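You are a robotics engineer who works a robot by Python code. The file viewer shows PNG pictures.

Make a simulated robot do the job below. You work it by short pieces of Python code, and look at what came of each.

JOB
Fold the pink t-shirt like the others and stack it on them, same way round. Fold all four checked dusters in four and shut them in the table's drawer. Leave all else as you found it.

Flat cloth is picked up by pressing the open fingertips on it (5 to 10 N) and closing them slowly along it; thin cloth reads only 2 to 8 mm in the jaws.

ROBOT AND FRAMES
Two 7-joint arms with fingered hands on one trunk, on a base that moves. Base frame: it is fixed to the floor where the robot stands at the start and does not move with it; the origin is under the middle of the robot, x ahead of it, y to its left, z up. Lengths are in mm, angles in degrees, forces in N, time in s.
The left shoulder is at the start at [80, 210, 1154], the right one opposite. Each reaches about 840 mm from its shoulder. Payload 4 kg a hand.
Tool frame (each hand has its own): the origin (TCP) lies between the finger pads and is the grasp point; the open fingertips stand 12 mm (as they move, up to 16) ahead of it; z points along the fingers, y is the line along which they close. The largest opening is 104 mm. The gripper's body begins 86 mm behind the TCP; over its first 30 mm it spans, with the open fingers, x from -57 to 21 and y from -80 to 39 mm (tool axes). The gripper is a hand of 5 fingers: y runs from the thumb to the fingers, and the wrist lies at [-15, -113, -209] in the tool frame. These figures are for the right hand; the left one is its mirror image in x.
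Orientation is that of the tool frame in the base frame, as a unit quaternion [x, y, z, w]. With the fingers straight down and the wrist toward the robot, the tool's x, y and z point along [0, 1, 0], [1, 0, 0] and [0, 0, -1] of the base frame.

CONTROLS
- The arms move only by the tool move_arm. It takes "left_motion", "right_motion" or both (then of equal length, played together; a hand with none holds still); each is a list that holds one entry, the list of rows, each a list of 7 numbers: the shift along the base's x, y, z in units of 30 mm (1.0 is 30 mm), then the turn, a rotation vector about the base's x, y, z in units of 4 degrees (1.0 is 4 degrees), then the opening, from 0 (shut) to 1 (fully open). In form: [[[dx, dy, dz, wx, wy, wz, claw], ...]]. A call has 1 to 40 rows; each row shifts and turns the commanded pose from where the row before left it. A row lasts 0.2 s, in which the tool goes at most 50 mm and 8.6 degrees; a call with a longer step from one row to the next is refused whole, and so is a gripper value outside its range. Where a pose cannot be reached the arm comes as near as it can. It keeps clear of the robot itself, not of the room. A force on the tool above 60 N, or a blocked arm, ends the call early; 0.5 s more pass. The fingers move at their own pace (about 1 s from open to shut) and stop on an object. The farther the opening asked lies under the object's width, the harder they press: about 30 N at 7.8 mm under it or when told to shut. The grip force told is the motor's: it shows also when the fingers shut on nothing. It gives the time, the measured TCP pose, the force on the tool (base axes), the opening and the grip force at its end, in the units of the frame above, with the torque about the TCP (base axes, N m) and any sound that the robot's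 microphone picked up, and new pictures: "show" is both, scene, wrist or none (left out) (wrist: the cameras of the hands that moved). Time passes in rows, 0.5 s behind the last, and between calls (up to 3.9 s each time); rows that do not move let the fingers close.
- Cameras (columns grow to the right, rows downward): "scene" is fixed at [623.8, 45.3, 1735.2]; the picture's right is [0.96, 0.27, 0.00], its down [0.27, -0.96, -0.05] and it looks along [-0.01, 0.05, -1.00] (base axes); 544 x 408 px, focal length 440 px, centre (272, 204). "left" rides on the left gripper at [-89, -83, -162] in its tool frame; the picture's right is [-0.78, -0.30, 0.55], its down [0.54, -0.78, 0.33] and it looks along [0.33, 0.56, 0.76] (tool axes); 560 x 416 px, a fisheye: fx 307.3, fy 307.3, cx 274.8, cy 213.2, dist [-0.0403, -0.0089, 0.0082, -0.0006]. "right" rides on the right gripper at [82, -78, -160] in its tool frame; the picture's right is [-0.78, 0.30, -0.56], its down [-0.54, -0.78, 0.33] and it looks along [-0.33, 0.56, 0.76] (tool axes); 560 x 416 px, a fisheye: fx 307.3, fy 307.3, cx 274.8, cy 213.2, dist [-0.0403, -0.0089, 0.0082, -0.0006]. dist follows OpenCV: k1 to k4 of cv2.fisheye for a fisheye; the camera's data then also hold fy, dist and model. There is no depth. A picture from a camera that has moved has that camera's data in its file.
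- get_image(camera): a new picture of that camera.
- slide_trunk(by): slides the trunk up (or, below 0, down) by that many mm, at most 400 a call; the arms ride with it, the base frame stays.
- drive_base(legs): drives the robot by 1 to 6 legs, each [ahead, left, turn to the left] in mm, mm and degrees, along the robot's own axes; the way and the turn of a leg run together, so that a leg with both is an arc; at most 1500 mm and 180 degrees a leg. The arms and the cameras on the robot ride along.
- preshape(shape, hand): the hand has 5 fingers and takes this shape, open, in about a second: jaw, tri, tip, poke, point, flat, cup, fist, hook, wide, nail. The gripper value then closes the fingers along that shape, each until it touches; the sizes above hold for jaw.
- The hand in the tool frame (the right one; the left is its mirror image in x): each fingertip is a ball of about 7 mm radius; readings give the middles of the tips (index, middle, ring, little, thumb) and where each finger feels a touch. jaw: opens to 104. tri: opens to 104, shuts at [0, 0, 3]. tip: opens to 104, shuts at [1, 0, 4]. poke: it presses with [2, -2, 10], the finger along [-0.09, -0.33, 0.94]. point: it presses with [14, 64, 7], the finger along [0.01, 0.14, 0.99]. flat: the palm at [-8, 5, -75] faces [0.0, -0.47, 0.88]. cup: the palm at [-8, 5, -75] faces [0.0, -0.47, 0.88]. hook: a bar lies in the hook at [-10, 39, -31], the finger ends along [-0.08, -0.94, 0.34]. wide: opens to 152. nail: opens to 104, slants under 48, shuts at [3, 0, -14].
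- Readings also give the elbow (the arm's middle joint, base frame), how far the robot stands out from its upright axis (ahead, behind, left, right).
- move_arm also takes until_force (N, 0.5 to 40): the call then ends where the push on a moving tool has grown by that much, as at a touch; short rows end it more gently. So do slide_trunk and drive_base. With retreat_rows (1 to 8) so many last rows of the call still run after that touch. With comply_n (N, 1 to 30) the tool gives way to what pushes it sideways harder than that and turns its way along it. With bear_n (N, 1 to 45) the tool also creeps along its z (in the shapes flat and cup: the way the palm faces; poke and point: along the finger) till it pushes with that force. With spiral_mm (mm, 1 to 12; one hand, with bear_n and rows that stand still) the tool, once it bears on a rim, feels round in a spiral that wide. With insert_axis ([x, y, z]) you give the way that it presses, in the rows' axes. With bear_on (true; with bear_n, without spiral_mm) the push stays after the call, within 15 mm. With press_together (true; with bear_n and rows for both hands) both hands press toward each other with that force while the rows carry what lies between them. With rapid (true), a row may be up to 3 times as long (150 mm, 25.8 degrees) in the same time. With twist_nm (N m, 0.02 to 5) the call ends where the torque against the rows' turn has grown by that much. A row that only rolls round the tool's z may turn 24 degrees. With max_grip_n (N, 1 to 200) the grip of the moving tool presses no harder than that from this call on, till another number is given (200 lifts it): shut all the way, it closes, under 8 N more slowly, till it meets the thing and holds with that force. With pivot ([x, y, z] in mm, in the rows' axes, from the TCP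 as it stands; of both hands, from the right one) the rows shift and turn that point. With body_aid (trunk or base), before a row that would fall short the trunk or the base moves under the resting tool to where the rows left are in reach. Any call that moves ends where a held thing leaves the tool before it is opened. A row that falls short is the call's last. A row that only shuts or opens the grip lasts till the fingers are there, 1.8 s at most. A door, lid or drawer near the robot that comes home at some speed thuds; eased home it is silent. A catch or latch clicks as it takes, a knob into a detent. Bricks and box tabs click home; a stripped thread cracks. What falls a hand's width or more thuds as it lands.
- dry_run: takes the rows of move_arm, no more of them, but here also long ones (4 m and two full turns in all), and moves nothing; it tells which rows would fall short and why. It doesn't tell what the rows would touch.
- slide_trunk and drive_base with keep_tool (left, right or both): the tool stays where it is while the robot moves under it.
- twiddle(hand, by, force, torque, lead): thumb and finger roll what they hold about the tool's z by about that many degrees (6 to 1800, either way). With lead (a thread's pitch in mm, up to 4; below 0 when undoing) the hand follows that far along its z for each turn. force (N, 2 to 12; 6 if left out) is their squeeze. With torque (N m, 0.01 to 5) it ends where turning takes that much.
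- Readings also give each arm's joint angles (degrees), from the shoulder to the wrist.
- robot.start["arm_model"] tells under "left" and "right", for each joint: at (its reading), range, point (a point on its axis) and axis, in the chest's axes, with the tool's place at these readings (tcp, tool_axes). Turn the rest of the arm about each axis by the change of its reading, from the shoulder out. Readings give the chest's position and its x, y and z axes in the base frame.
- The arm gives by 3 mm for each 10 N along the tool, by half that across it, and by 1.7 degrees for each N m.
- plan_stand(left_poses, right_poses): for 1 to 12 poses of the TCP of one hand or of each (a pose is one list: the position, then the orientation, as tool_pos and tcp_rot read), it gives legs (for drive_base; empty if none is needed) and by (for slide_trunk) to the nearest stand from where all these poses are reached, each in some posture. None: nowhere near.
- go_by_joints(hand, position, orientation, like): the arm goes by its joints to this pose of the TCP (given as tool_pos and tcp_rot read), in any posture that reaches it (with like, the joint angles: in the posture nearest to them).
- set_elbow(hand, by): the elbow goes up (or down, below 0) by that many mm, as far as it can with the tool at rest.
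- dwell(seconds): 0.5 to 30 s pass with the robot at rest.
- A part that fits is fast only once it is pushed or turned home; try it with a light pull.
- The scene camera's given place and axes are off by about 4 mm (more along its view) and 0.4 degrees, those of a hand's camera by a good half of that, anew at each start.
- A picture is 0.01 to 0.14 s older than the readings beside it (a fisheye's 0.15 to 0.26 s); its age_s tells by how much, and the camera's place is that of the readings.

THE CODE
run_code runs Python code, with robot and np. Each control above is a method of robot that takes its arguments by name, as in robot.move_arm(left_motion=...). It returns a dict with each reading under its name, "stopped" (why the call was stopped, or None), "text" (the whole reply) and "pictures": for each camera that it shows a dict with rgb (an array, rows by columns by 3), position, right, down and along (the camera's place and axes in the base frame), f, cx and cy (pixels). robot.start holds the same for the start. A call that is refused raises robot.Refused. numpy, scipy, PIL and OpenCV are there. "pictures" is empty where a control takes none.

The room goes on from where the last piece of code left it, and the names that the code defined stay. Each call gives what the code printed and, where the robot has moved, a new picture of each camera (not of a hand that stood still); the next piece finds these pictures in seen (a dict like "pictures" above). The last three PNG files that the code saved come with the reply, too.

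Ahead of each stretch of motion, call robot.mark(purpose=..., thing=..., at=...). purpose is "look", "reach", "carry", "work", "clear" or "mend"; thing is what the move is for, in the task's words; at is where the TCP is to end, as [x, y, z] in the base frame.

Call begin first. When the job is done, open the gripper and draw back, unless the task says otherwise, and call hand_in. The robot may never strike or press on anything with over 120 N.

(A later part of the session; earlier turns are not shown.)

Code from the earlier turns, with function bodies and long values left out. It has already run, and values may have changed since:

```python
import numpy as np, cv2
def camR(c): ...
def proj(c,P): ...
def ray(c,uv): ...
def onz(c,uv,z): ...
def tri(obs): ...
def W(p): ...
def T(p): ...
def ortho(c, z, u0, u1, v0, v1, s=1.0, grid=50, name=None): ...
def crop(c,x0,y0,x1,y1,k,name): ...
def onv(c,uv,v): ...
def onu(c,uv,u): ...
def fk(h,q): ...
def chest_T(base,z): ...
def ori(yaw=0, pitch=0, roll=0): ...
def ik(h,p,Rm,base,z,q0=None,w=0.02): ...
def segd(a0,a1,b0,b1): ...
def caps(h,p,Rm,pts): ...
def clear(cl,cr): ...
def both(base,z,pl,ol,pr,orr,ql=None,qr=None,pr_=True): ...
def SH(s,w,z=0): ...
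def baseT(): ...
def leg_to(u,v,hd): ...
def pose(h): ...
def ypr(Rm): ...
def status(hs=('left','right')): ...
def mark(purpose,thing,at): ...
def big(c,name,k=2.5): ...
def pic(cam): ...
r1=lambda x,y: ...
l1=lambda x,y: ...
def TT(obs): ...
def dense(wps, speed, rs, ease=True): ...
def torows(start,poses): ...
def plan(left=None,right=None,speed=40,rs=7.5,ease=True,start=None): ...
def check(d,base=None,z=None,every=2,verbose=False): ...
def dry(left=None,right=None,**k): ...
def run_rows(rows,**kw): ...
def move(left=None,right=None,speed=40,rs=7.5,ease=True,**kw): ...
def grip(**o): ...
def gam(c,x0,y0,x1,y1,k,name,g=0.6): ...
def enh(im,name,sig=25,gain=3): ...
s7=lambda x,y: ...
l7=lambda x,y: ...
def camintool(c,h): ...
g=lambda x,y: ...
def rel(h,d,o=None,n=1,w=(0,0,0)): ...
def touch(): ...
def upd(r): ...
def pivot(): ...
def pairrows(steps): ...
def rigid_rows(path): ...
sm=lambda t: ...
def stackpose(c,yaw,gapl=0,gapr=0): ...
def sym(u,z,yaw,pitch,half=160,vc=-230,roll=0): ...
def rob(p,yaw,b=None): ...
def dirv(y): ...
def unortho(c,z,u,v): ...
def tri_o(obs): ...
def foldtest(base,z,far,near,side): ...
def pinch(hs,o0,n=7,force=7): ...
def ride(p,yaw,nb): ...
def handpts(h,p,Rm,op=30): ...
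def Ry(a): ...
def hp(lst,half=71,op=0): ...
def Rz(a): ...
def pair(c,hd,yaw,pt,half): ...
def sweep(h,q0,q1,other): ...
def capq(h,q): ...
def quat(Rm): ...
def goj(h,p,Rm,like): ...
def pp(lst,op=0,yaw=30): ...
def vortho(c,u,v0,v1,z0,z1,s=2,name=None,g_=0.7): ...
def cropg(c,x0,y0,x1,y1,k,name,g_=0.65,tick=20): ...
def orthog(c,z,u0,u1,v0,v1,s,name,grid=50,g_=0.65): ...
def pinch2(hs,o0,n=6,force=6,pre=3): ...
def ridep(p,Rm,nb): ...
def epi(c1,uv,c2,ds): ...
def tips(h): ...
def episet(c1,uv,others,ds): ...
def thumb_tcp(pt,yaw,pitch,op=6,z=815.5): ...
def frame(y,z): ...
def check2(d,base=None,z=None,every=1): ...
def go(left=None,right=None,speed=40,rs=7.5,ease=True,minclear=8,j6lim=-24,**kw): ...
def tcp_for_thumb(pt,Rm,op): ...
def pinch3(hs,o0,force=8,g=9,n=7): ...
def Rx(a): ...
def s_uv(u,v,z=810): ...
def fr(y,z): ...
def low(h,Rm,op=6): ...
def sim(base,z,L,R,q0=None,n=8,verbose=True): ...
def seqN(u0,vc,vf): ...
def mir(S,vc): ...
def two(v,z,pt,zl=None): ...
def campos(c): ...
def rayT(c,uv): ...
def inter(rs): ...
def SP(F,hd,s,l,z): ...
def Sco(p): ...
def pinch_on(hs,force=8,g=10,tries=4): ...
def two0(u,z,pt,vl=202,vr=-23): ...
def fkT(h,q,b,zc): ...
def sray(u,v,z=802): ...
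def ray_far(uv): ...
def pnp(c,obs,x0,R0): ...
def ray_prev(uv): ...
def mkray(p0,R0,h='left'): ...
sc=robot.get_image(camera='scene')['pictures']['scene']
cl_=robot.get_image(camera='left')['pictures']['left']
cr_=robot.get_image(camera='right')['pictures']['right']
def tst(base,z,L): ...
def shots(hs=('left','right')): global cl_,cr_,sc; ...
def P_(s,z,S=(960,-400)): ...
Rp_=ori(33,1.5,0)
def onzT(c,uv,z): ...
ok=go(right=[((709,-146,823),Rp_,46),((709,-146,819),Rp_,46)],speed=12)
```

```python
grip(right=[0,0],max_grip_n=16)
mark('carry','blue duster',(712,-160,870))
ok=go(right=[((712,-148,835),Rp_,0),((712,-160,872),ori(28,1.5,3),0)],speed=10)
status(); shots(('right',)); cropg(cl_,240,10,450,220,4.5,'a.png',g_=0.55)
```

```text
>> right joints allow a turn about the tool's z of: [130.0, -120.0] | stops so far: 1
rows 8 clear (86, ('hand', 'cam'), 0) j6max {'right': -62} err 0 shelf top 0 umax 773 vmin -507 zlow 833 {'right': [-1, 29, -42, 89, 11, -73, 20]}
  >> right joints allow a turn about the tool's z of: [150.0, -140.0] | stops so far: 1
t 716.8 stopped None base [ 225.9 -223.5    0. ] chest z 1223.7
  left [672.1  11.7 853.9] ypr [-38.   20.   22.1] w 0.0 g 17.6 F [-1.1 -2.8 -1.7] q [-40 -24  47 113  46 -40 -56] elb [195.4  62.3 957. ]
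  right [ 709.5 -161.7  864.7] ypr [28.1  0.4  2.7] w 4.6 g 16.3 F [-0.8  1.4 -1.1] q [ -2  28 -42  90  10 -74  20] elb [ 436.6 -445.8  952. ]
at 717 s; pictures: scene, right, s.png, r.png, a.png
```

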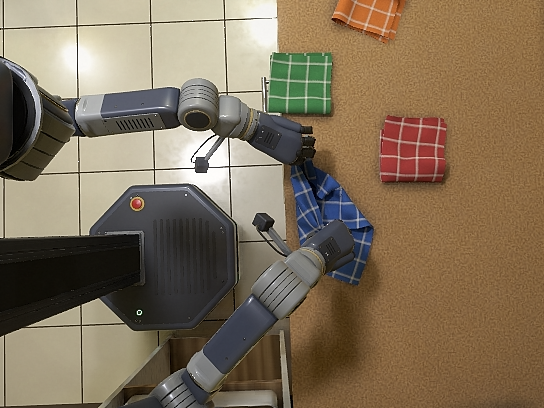

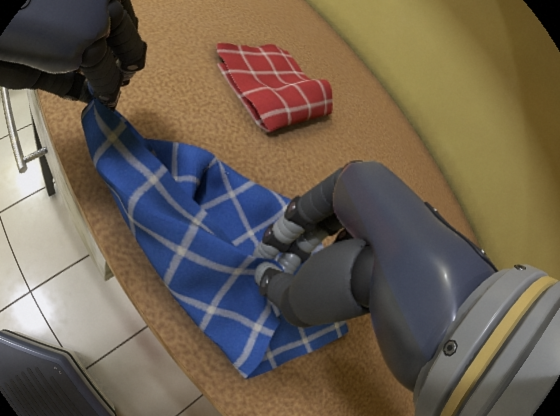

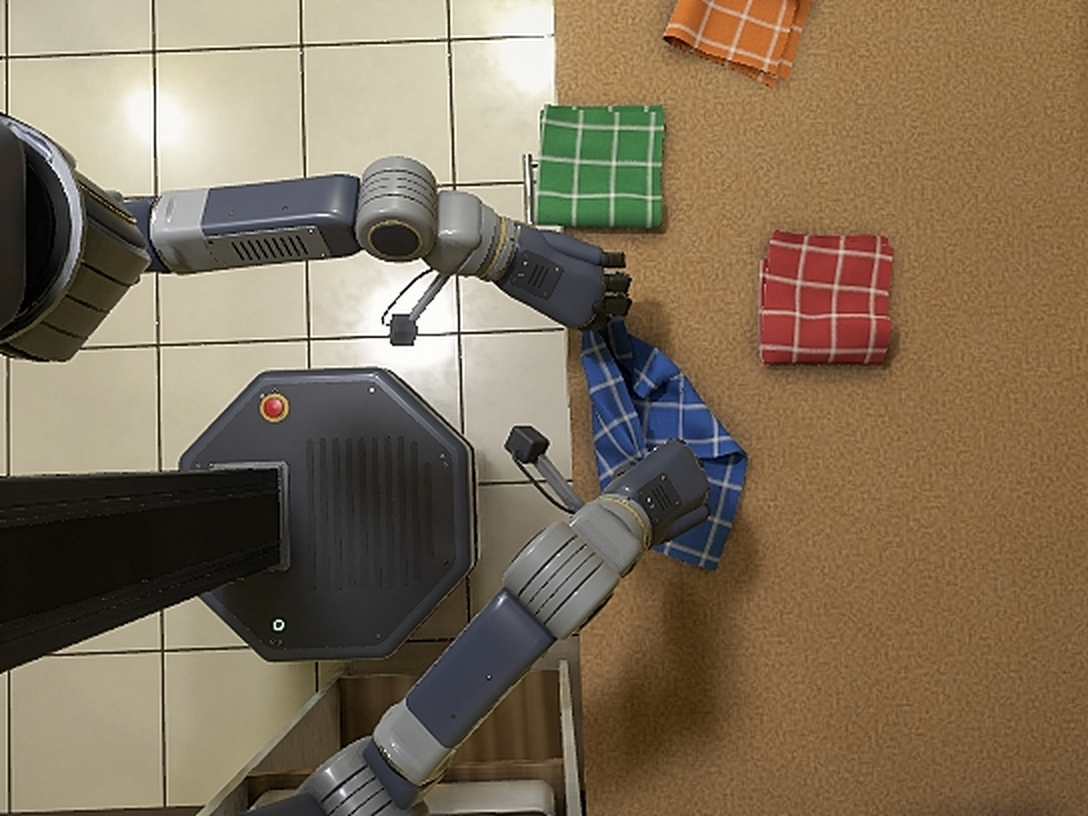

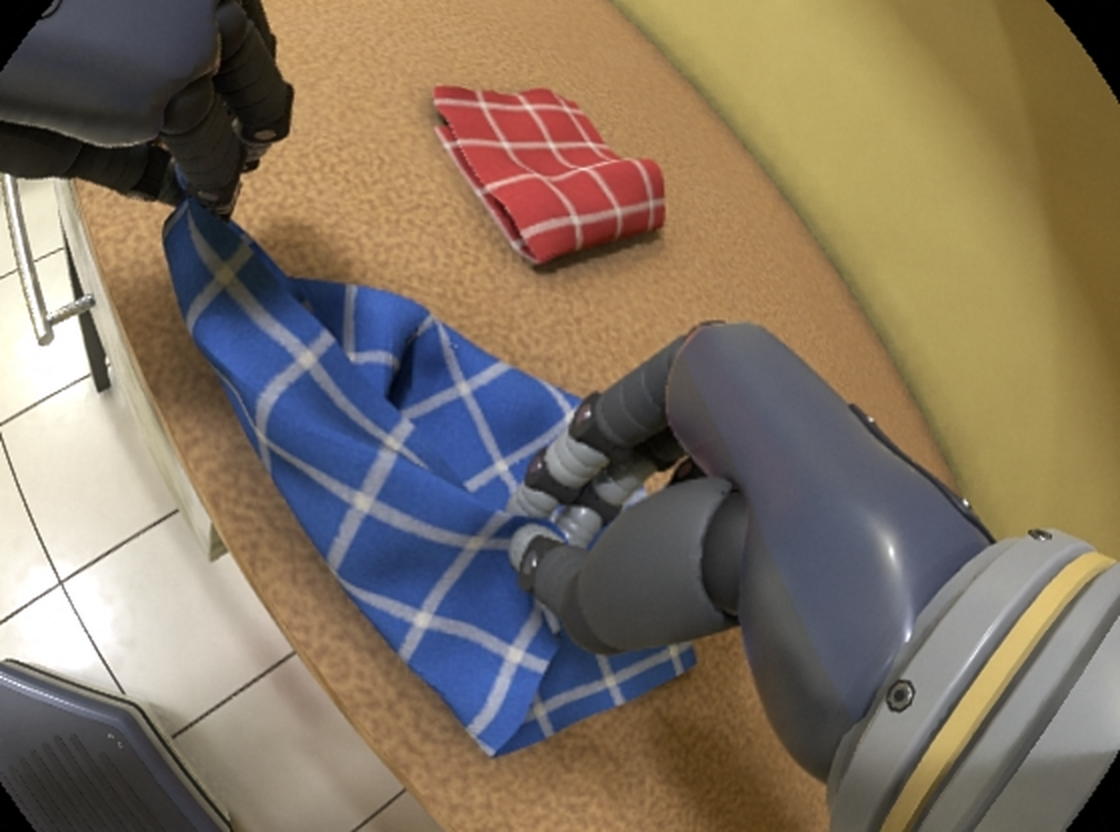

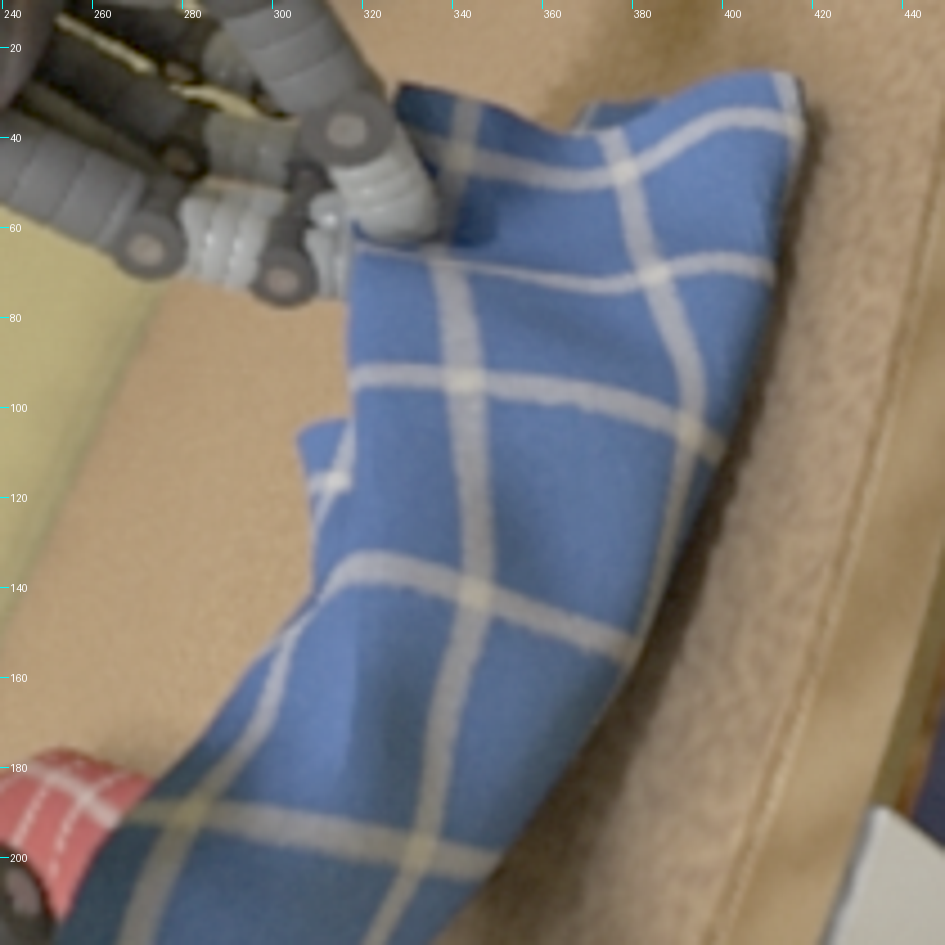

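```python
mark('carry','blue duster',(720,-225,1085))
ok=go(left=[((690,-25,950),ori(-34,14,24),0),((712,-90,1050),ori(-30,8,25),0),((720,-128,1095),ori(-28,6,25),0)],
      right=[((708,-203,945),ori(18,0.5,6),0),((716,-270,1033),ori(10,0,8),0),((720,-310,1077),ori(8,0,8),0)],speed=25,rs=6)
status(); shots(('left','right'))
```

```text
rows 13 clear (43, ('cam', 'cam'), 12) j6max {'left': -44, 'right': -75} err 0 shelf top 0 umax 778 vmin -535 zlow 883 {'left': [-46, 47, 26, 114, -32, -103, -40], 'right': [8, 50, -24, 107, 23, -113, 26]}
  >> left joints allow a turn about the tool's z of: [120.0, -90.0] | right joints allow a turn about the tool's z of: [140.0, -190.0] | stops so far: 1
t 720.8 stopped None base [ 225.9 -223.5    0. ] chest z 1223.7
  left [ 720.3 -127.7 1094.7] ypr [-28.    6.   25.2] w 0.0 g 16.9 F [ 0.4 -2.  -1.3] q [ -47   47   26  116  -33 -104  -40] elb [ 444.6 -172.1 1006. ]
  right [ 720.1 -310.  1076.3] ypr [ 8.  -0.   8.2] w 4.3 g 15.7 F [-0.9  0.5 -0.8] q [   8   49  -25  109   22 -114   27] elb [ 521.4 -473.  1015. ]
at 721 s; pictures: scene, right, left, s.png, l.png, r.png
```

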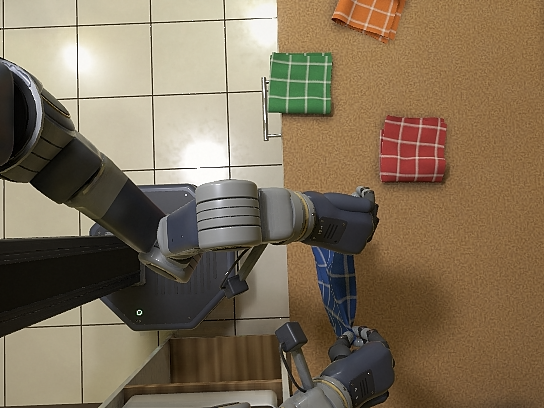

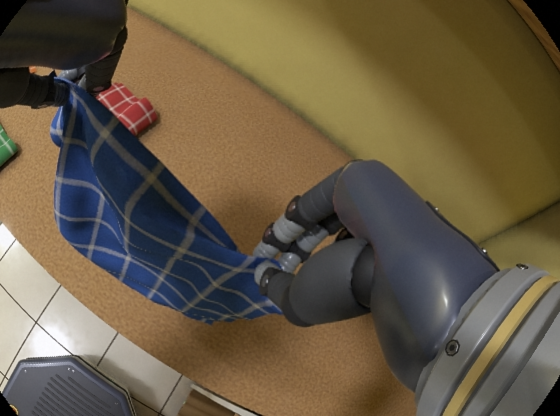

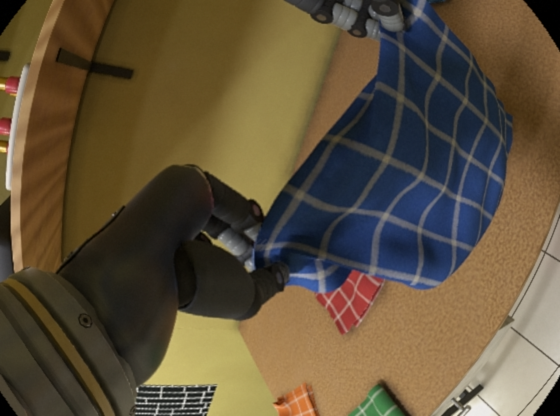

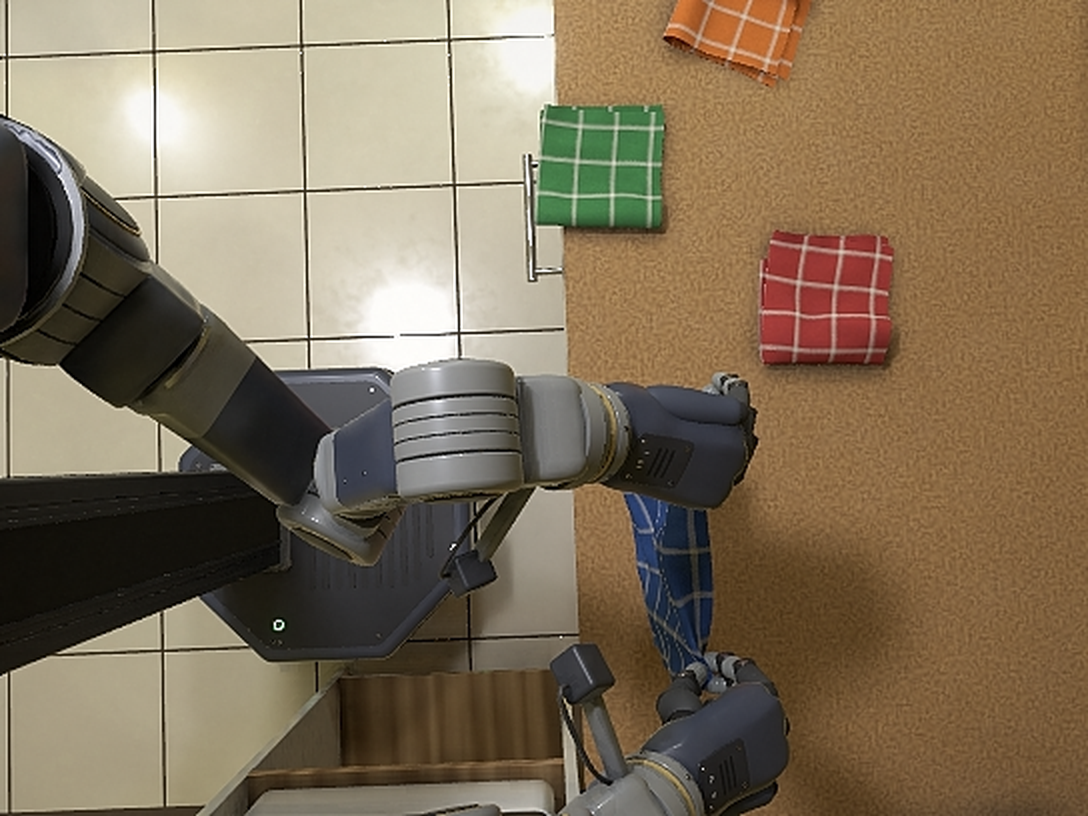

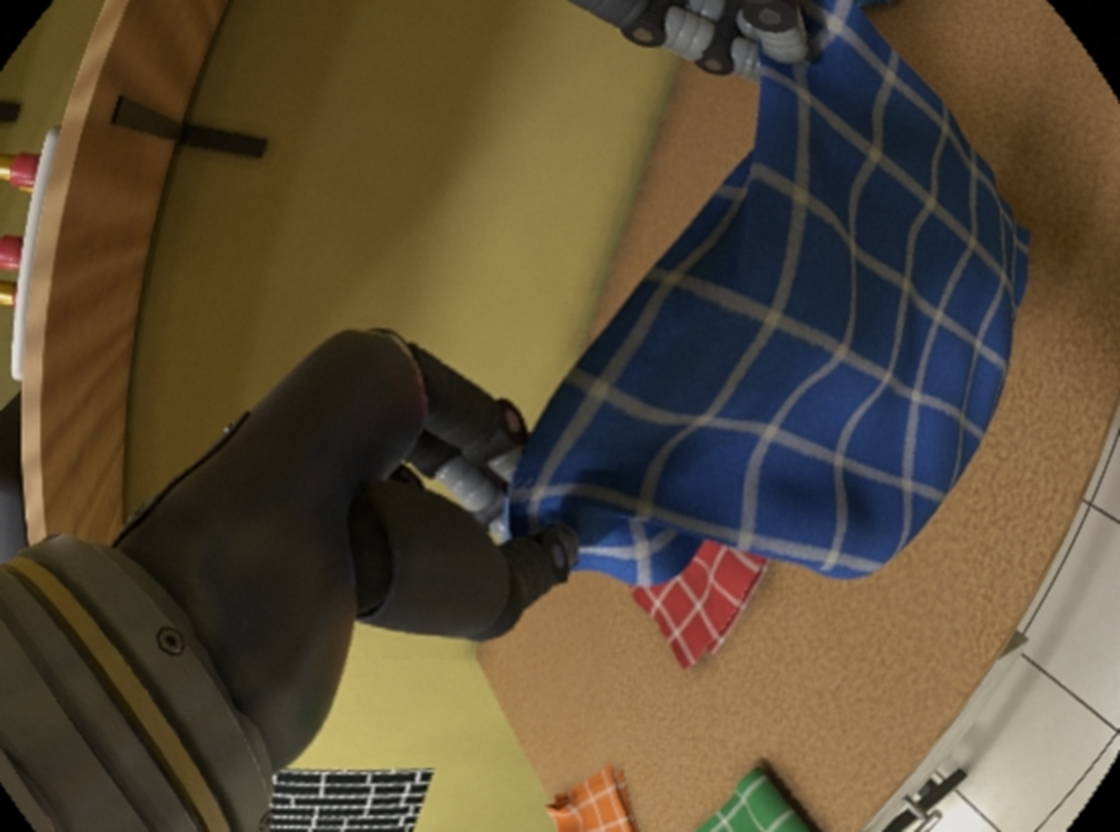

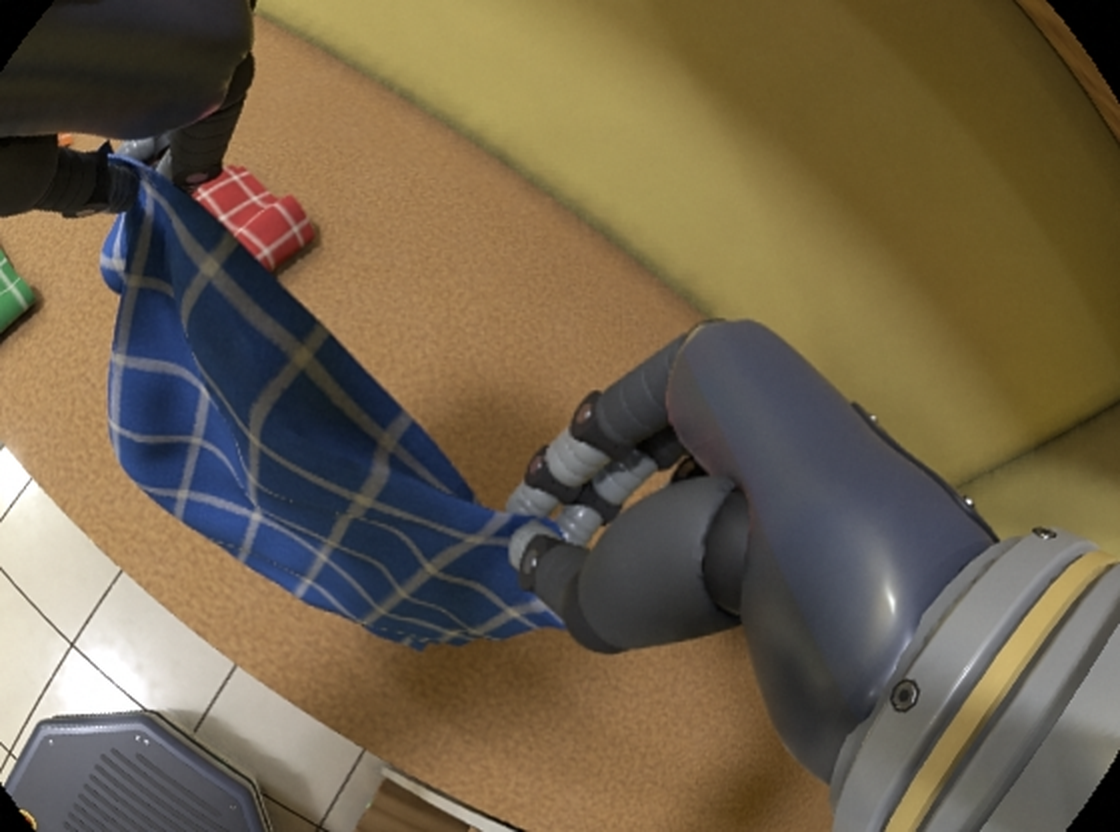

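```python
Lp={(6,1):(540,492),(5,1):(597,388),(4,1):(672,278),(5,2):(705,420),(5,3):(768,433),(5,4):(840,460),(5,5):(908,485),(5,6):(940,495),(6,2):(645,507),(6,3):(747,538),(6,4):(832,562),(4,2):(772,318),(4,4):(888,378),(4,5):(917,397),(4,7):(982,432),(3,2):(800,197),(3,5):(938,317),(3,7):(1000,360),(7,2):(643,552),(1,2):(835,28),(1,7):(1025,238)}
Rq={(6,1):(150,190),(5,1):(208,268),(4,1):(303,355),(5,2):(183,315),(5,3):(205,385),(5,4):(197,440),(5,5):(180,495),(5,6):(178,518),(6,2):(137,282),(6,3):(120,360),(6,4):(115,430),(4,2):(253,425),(4,4):(255,490),(4,5):(255,518),(4,7):(243,555),(3,2):(375,480),(3,5):(322,555),(3,7):(303,590),(7,2):(117,262),(1,2):(545,605),(1,7):(420,645)}
for k in Lp:
    p,e=inter([rayT(cl_,np.array(Lp[k])/2),rayT(cr_,np.array(Rq[k])/2)]); print(k,p,e[0])
cropg(cl_,380,130,530,310,6,'a.png',g_=0.55); cropg(cr_,30,60,230,340,4,'b.png',g_=0.55)
```

```text
(6, 1) [ 719.7 -144.1 1104.7] 1.2
(5, 1) [ 712.6 -181.3 1102.8] 1.1
(4, 1) [ 717.2 -217.6 1088. ] 1.4
(5, 2) [ 706.6 -176.6 1070.5] 7.3
(5, 3) [ 710.6 -179.6 1029.9] 2.2
(5, 4) [ 702.6 -178.3  989.8] 1.6
(5, 5) [ 683.6 -179.4  959.9] 1.5
(5, 6) [ 677.3 -179.5  936.2] 1.8
(6, 2) [ 707.1 -148.9 1073.9] 1.0
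(6, 3) [ 693.1 -147.2 1037.5] 1.4
(6, 4) [ 679.5 -146.7  998.1] 0.1
(4, 2) [ 697.6 -215.8 1064.5] 3.3
(4, 4) [ 702.4 -213.8  982.3] 3.8
(4, 5) [ 700.6 -214.1  952.1] 1.1
(4, 7) [ 691.9 -211.6  882.1] 3.3
(3, 2) [ 711.6 -257.2 1055.3] 3.3
(3, 5) [ 707.4 -251.2  946.7] 1.3
(3, 7) [ 698.6 -251.7  876.2] 2.4
(7, 2) [ 711.9 -129.  1062.9] 1.9
(1, 2) [ 708.8 -324.2 1061.2] 0.2
(1, 7) [ 719.3 -335.2  840.1] 1.9
at 721 s; pictures: a.png, b.png
```

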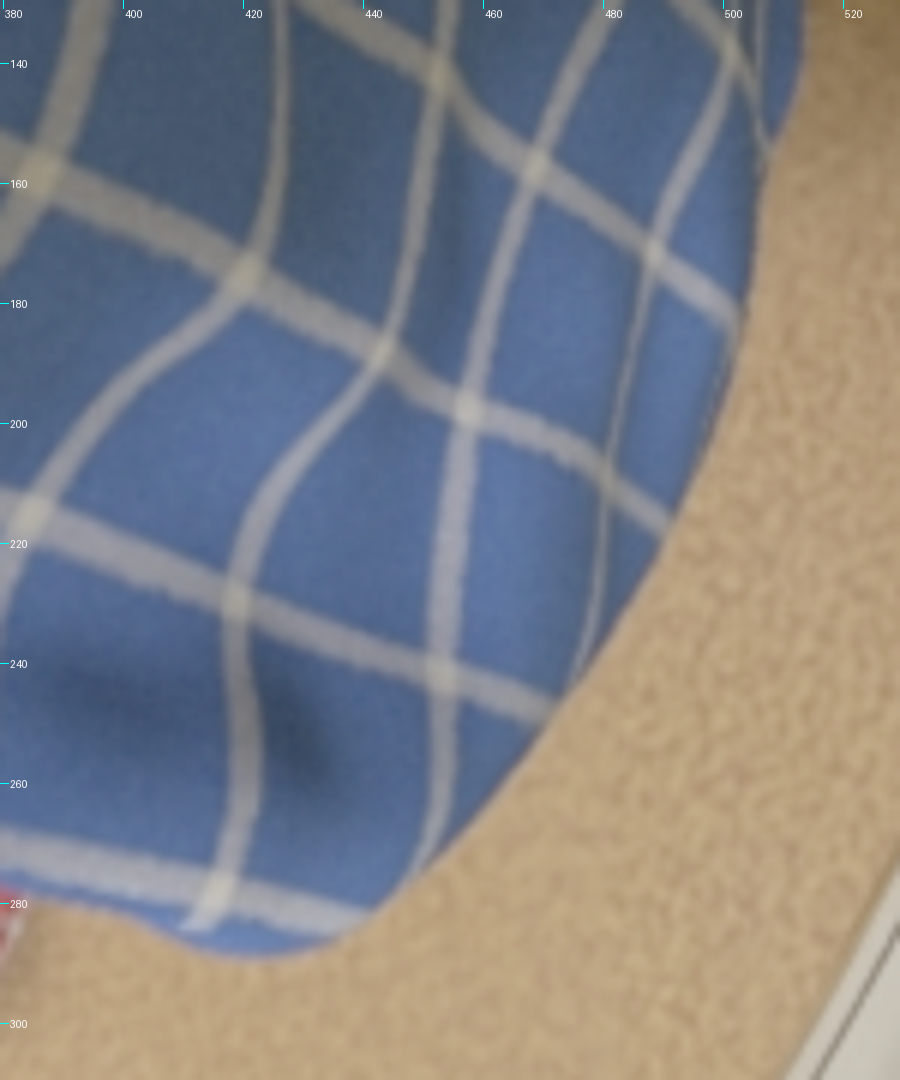

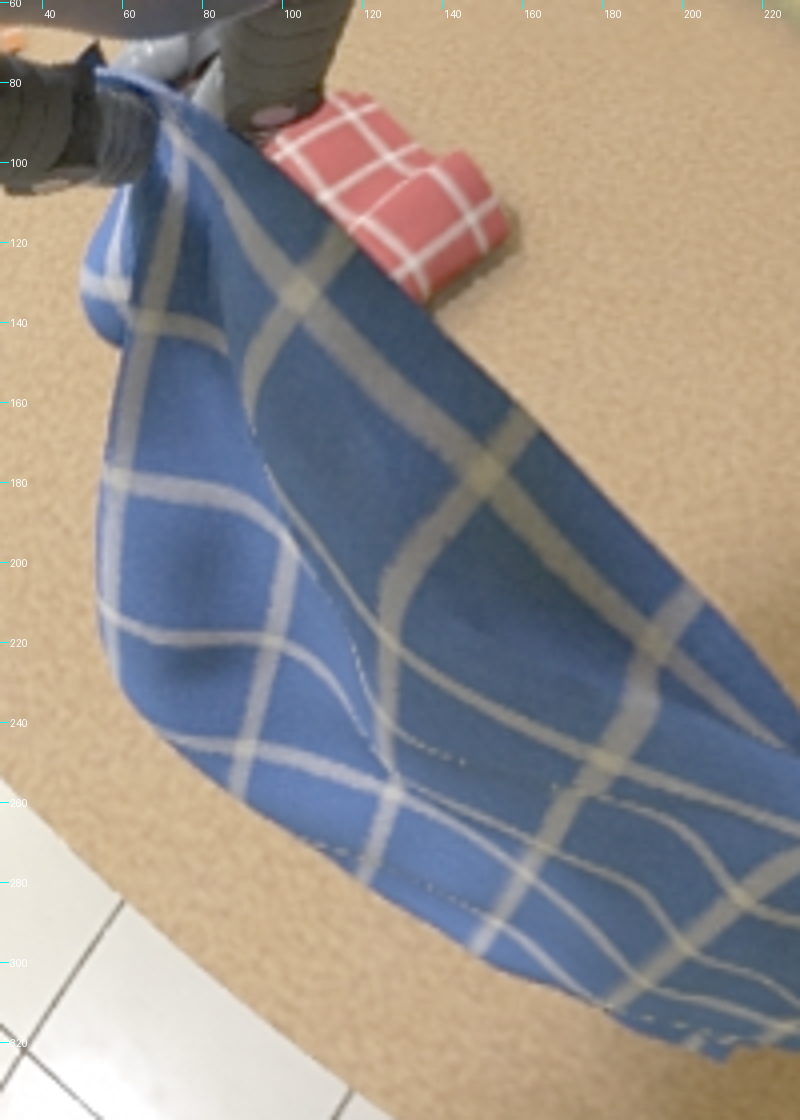

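```python
bb=baseT()
def two(u,z,Rl,Rr,vl=-128,sp=184,dz=-16,du=0): return ((u,vl,z),Rl),((u+du,vl-sp,z+dz),Rr)
for Rl_,Rr_ in [((-25,6,40),(10,0,14)),((-25,15,42),(10,0,14)),((-20,20,45),(10,0,18)),((-30,10,48),(12,0,16))]:
    print(Rl_,Rr_)
    P=[two(u,z,ori(*Rl_),ori(*Rr_)) for u,z in [(720,1095),(880,1060),(760,975),(620,930),(725,840)]]
    sim(bb,1224,[p[0] for p in P],[p[1] for p in P])
```

```text
(-25, 6, 40) (10, 0, 14)
0 clr 51 ('wrist', 'cam') err [0, 0] top 0 um 780 [[-49, 41, 18, 112, -47, -96, -36], [9, 48, -20, 107, 28, -111, 24]]
1 clr 51 ('wrist', 'cam') err [0, 0] top 0 um 940 [[-36, 52, 21, 78, -41, -72, -31], [6, 60, -19, 67, 28, -86, 12]]
2 clr 51 ('wrist', 'cam') err [0, 0] top 0 um 925 [[-48, 25, 22, 102, -40, -75, -21], [12, 33, -24, 98, 22, -88, 15]]
3 clr 51 ('wrist', 'cam') err [0, 0] top 0 um 802 [[-62, -2, 13, 120, -48, -86, 2], [16, 1, -26, 124, 11, -87, 9]]
4 clr 51 ('wrist', 'cam') err [0, 0] top 0 um 785 [[-53, 6, 21, 94, -45, -61, 3], [15, 12, -25, 94, 17, -67, 5]]
(-25, 15, 42) (10, 0, 14)
0 clr 67 ('wrist', 'cam') err [0, 0] top 0 um 780 [[-52, 33, 18, 117, -47, -87, -29], [9, 48, -20, 107, 28, -111, 24]]
1 clr 67 ('wrist', 'cam') err [0, 0] top 0 um 940 [[-38, 45, 22, 84, -41, -64, -25], [6, 60, -19, 67, 28, -86, 12]]
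2 clr 67 ('wrist', 'cam') err [0, 0] top 0 um 925 [[-50, 18, 21, 105, -44, -66, -11], [12, 33, -24, 98, 22, -88, 15]]
3 clr 67 ('wrist', 'cam') err [0, 0] top 0 um 802 [[-63, -9, 9, 120, -56, -79, 14], [16, 1, -26, 124, 11, -87, 9]]
4 clr 67 ('wrist', 'cam') err [0, 0] top 0 um 785 [[-55, 1, 19, 94, -55, -54, 18], [15, 12, -25, 94, 17, -67, 5]]
(-20, 20, 45) (10, 0, 18)
0 clr 75 ('wrist', 'cam') err [0, 0] top 0 um 781 [[-53, 29, 15, 115, -56, -83, -18], [10, 47, -18, 107, 31, -110, 25]]
1 clr 75 ('wrist', 'cam') err [0, 0] top 0 um 941 [[-39, 43, 19, 82, -51, -61, -13], [6, 60, -17, 66, 31, -85, 12]]
2 clr 75 ('wrist', 'cam') err [0, 0] top 0 um 926 [[-50, 16, 17, 101, -56, -66, 2], [12, 32, -21, 97, 25, -87, 14]]
3 clr 75 ('wrist', 'cam') err [0, 0] top 0 um 803 [[-63, -7, 5, 115, -66, -83, 24], [16, 0, -22, 123, 17, -86, 7]]
4 clr 75 ('wrist', 'cam') err [0, 0] top 0 um 786 [[-55, 2, 15, 89, -67, -59, 32], [15, 12, -22, 93, 21, -67, 3]]
(-30, 10, 48) (12, 0, 16)
0 clr 72 ('wrist', 'cam') err [0, 0] top 0 um 781 [[-51, 33, 16, 116, -47, -87, -36], [10, 47, -19, 107, 31, -110, 23]]
1 clr 72 ('wrist', 'cam') err [0, 0] top 1143 um 941 [[-37, 45, 20, 83, -41, -64, -33], [6, 60, -18, 66, 31, -85, 10]]
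2 clr 72 ('wrist', 'cam') err [0, 0] top 0 um 926 [[-49, 18, 19, 104, -44, -67, -19], [12, 32, -22, 97, 25, -88, 12]]
3 clr 72 ('wrist', 'cam') err [0, 0] top 0 um 804 [[-62, -8, 7, 119, -56, -79, 6], [16, 1, -24, 123, 16, -88, 6]]
4 clr 72 ('wrist', 'cam') err [0, 0] top 0 um 786 [[-54, 2, 17, 93, -55, -55, 10], [15, 13, -23, 93, 21, -68, 1]]
at 721 s; pictures: none, as the robot has not moved
```

```python
RL_=ori(-20,10,48); RR_=ori(8,0,14)
mark('work','blue duster',(735,-220,945))
P=[two(u,z,a,b,sp=185) for u,z,a,b in [(820,1095,ori(-23,8,40),ori(8,0,12)),(905,1080,RL_,RR_),(895,1048,RL_,RR_),(855,1015,RL_,RR_),(790,975,RL_,RR_),(735,950,RL_,RR_)]]
ok=go(left=[(p[0][0],p[0][1],0) for p in P],right=[(p[1][0],p[1][1],0) for p in P],speed=24,rs=5)
status(); shots(('left','right')); orthog(sc,803,640,1000,-400,-40,2.8,'s.png')
```

```text
rows 19 clear (39, ('wrist', 'cam'), 7) j6max {'left': -66, 'right': -82} err 0 shelf top 1168 umax 963 vmin -535 zlow 944 {'left': [-51, 16, 14, 100, -56, -74, -3], 'right': [13, 25, -25, 103, 18, -86, 15]}
  >> left joints allow a turn about the tool's z of: [180.0, -90.0] | right joints allow a turn about the tool's z of: [60.0, -190.0] | stops so far: 1
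t 725.7 stopped None base [ 225.9 -223.5    0. ] chest z 1223.5
  left [ 735.3 -127.4  949.8] ypr [-20.1   9.9  48. ] w 0.0 g 17.2 F [-0.5 -1.2 -2.4] q [-52  15  15 102 -56 -75  -3] elb [341.3 -65.5 929. ]
  right [ 734.9 -312.9  934.4] ypr [ 7.8  0.2 13.7] w 4.3 g 15.5 F [-0.7  2.1 -0.9] q [ 12  24 -25 105  17 -87  16] elb [ 410.  -466.7  942. ]
at 726 s; pictures: scene, right, left, l.png, r.png, s.png
```

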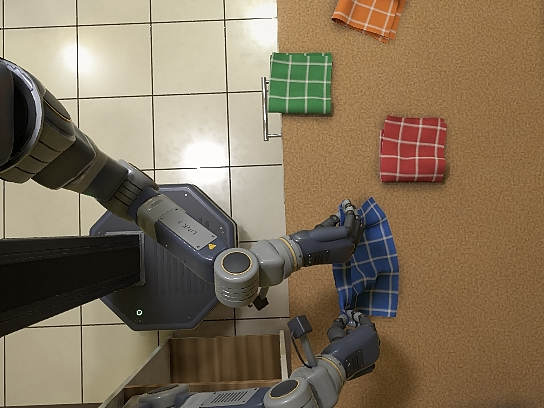

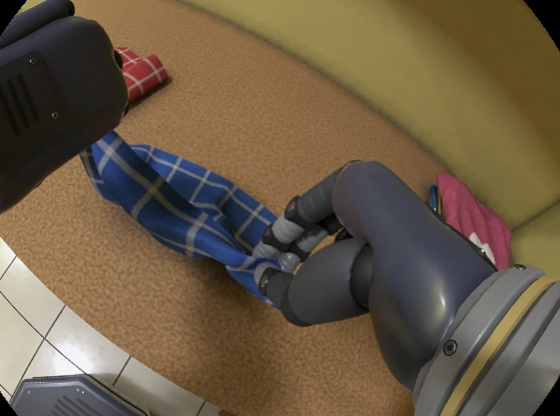

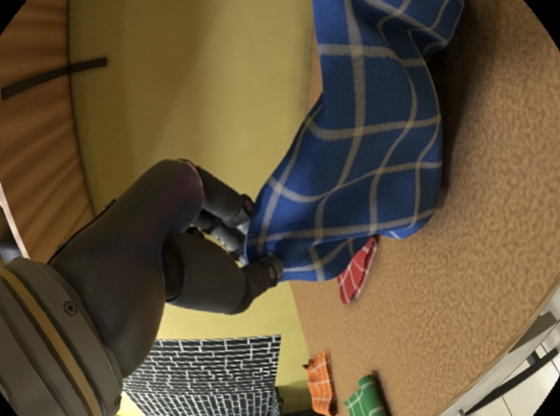

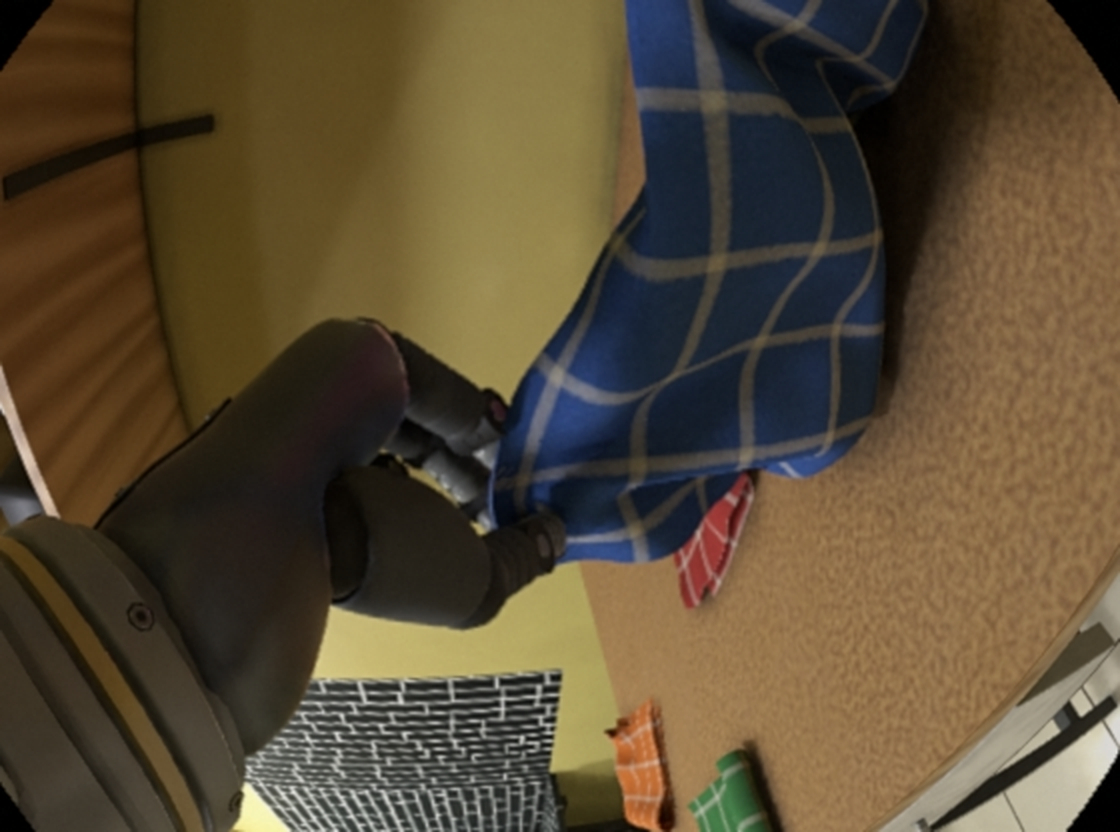

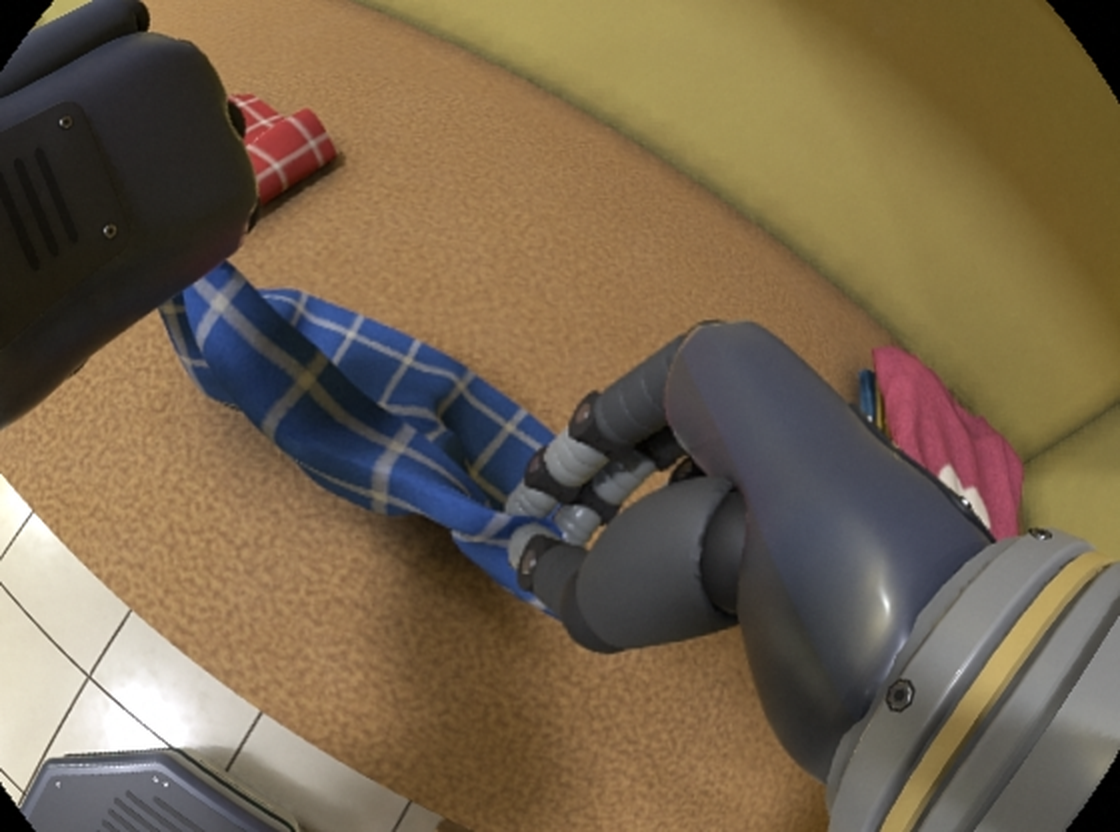

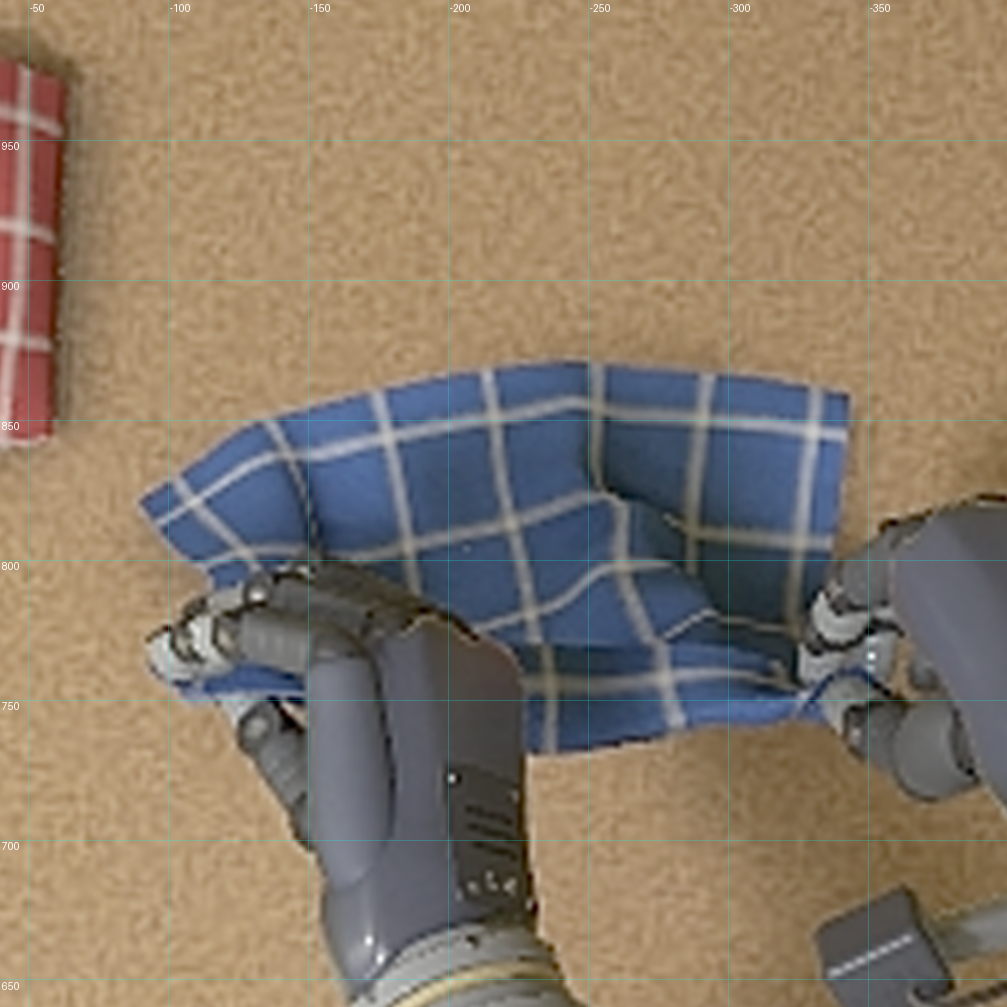

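```python
mark('work','blue duster',(630,-220,875))
P=[two(u,z,a,b,vl=vl,sp=sp,dz=dz) for u,z,a,b,vl,sp,dz in [(700,920,ori(-20,12,48),ori(8,3,14),-120,195,-10),(660,890,ori(-20,16,46),ori(8,8,14),-117,197,-6),(625,876,ori(-20,18,46),ori(8,10,14),-116,198,-6)]]
ok=go(left=[(p[0][0],p[0][1],0) for p in P],right=[(p[1][0],p[1][1],0) for p in P],speed=16,rs=5)
status(); shots(('left','right')); orthog(sc,803,580,940,-400,-40,2.8,'s.png')
```

```text
rows 10 clear (40, ('wrist', 'cam'), 0) j6max {'left': -73, 'right': -61} err 0 shelf top 0 umax 787 vmin -527 zlow 880 {'left': [-61, -11, 5, 108, -67, -77, 31], 'right': [16, -15, -22, 121, 11, -61, -3]}
  >> left joints allow a turn about the tool's z of: [110.0, -90.0] | right joints allow a turn about the tool's z of: [70.0, -240.0] | stops so far: 1
t 728.3 stopped None base [ 225.9 -223.5    0. ] chest z 1223.5
  left [ 623.9 -116.   875.6] ypr [-20.2  18.   45.9] w 0.0 g 17.6 F [-0.5 -0.9 -1.9] q [-61 -12   4 109 -67 -78  32] elb [268.8  55.5 934. ]
  right [ 624.8 -313.3  870. ] ypr [ 8.2  9.6 14.1] w 4.3 g 16.4 F [-1.   1.6 -1.6] q [ 16 -16 -23 122  10 -61  -3] elb [ 209.2 -414.8  941. ]
at 728 s; pictures: scene, right, left, l.png, r.png, s.png
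```

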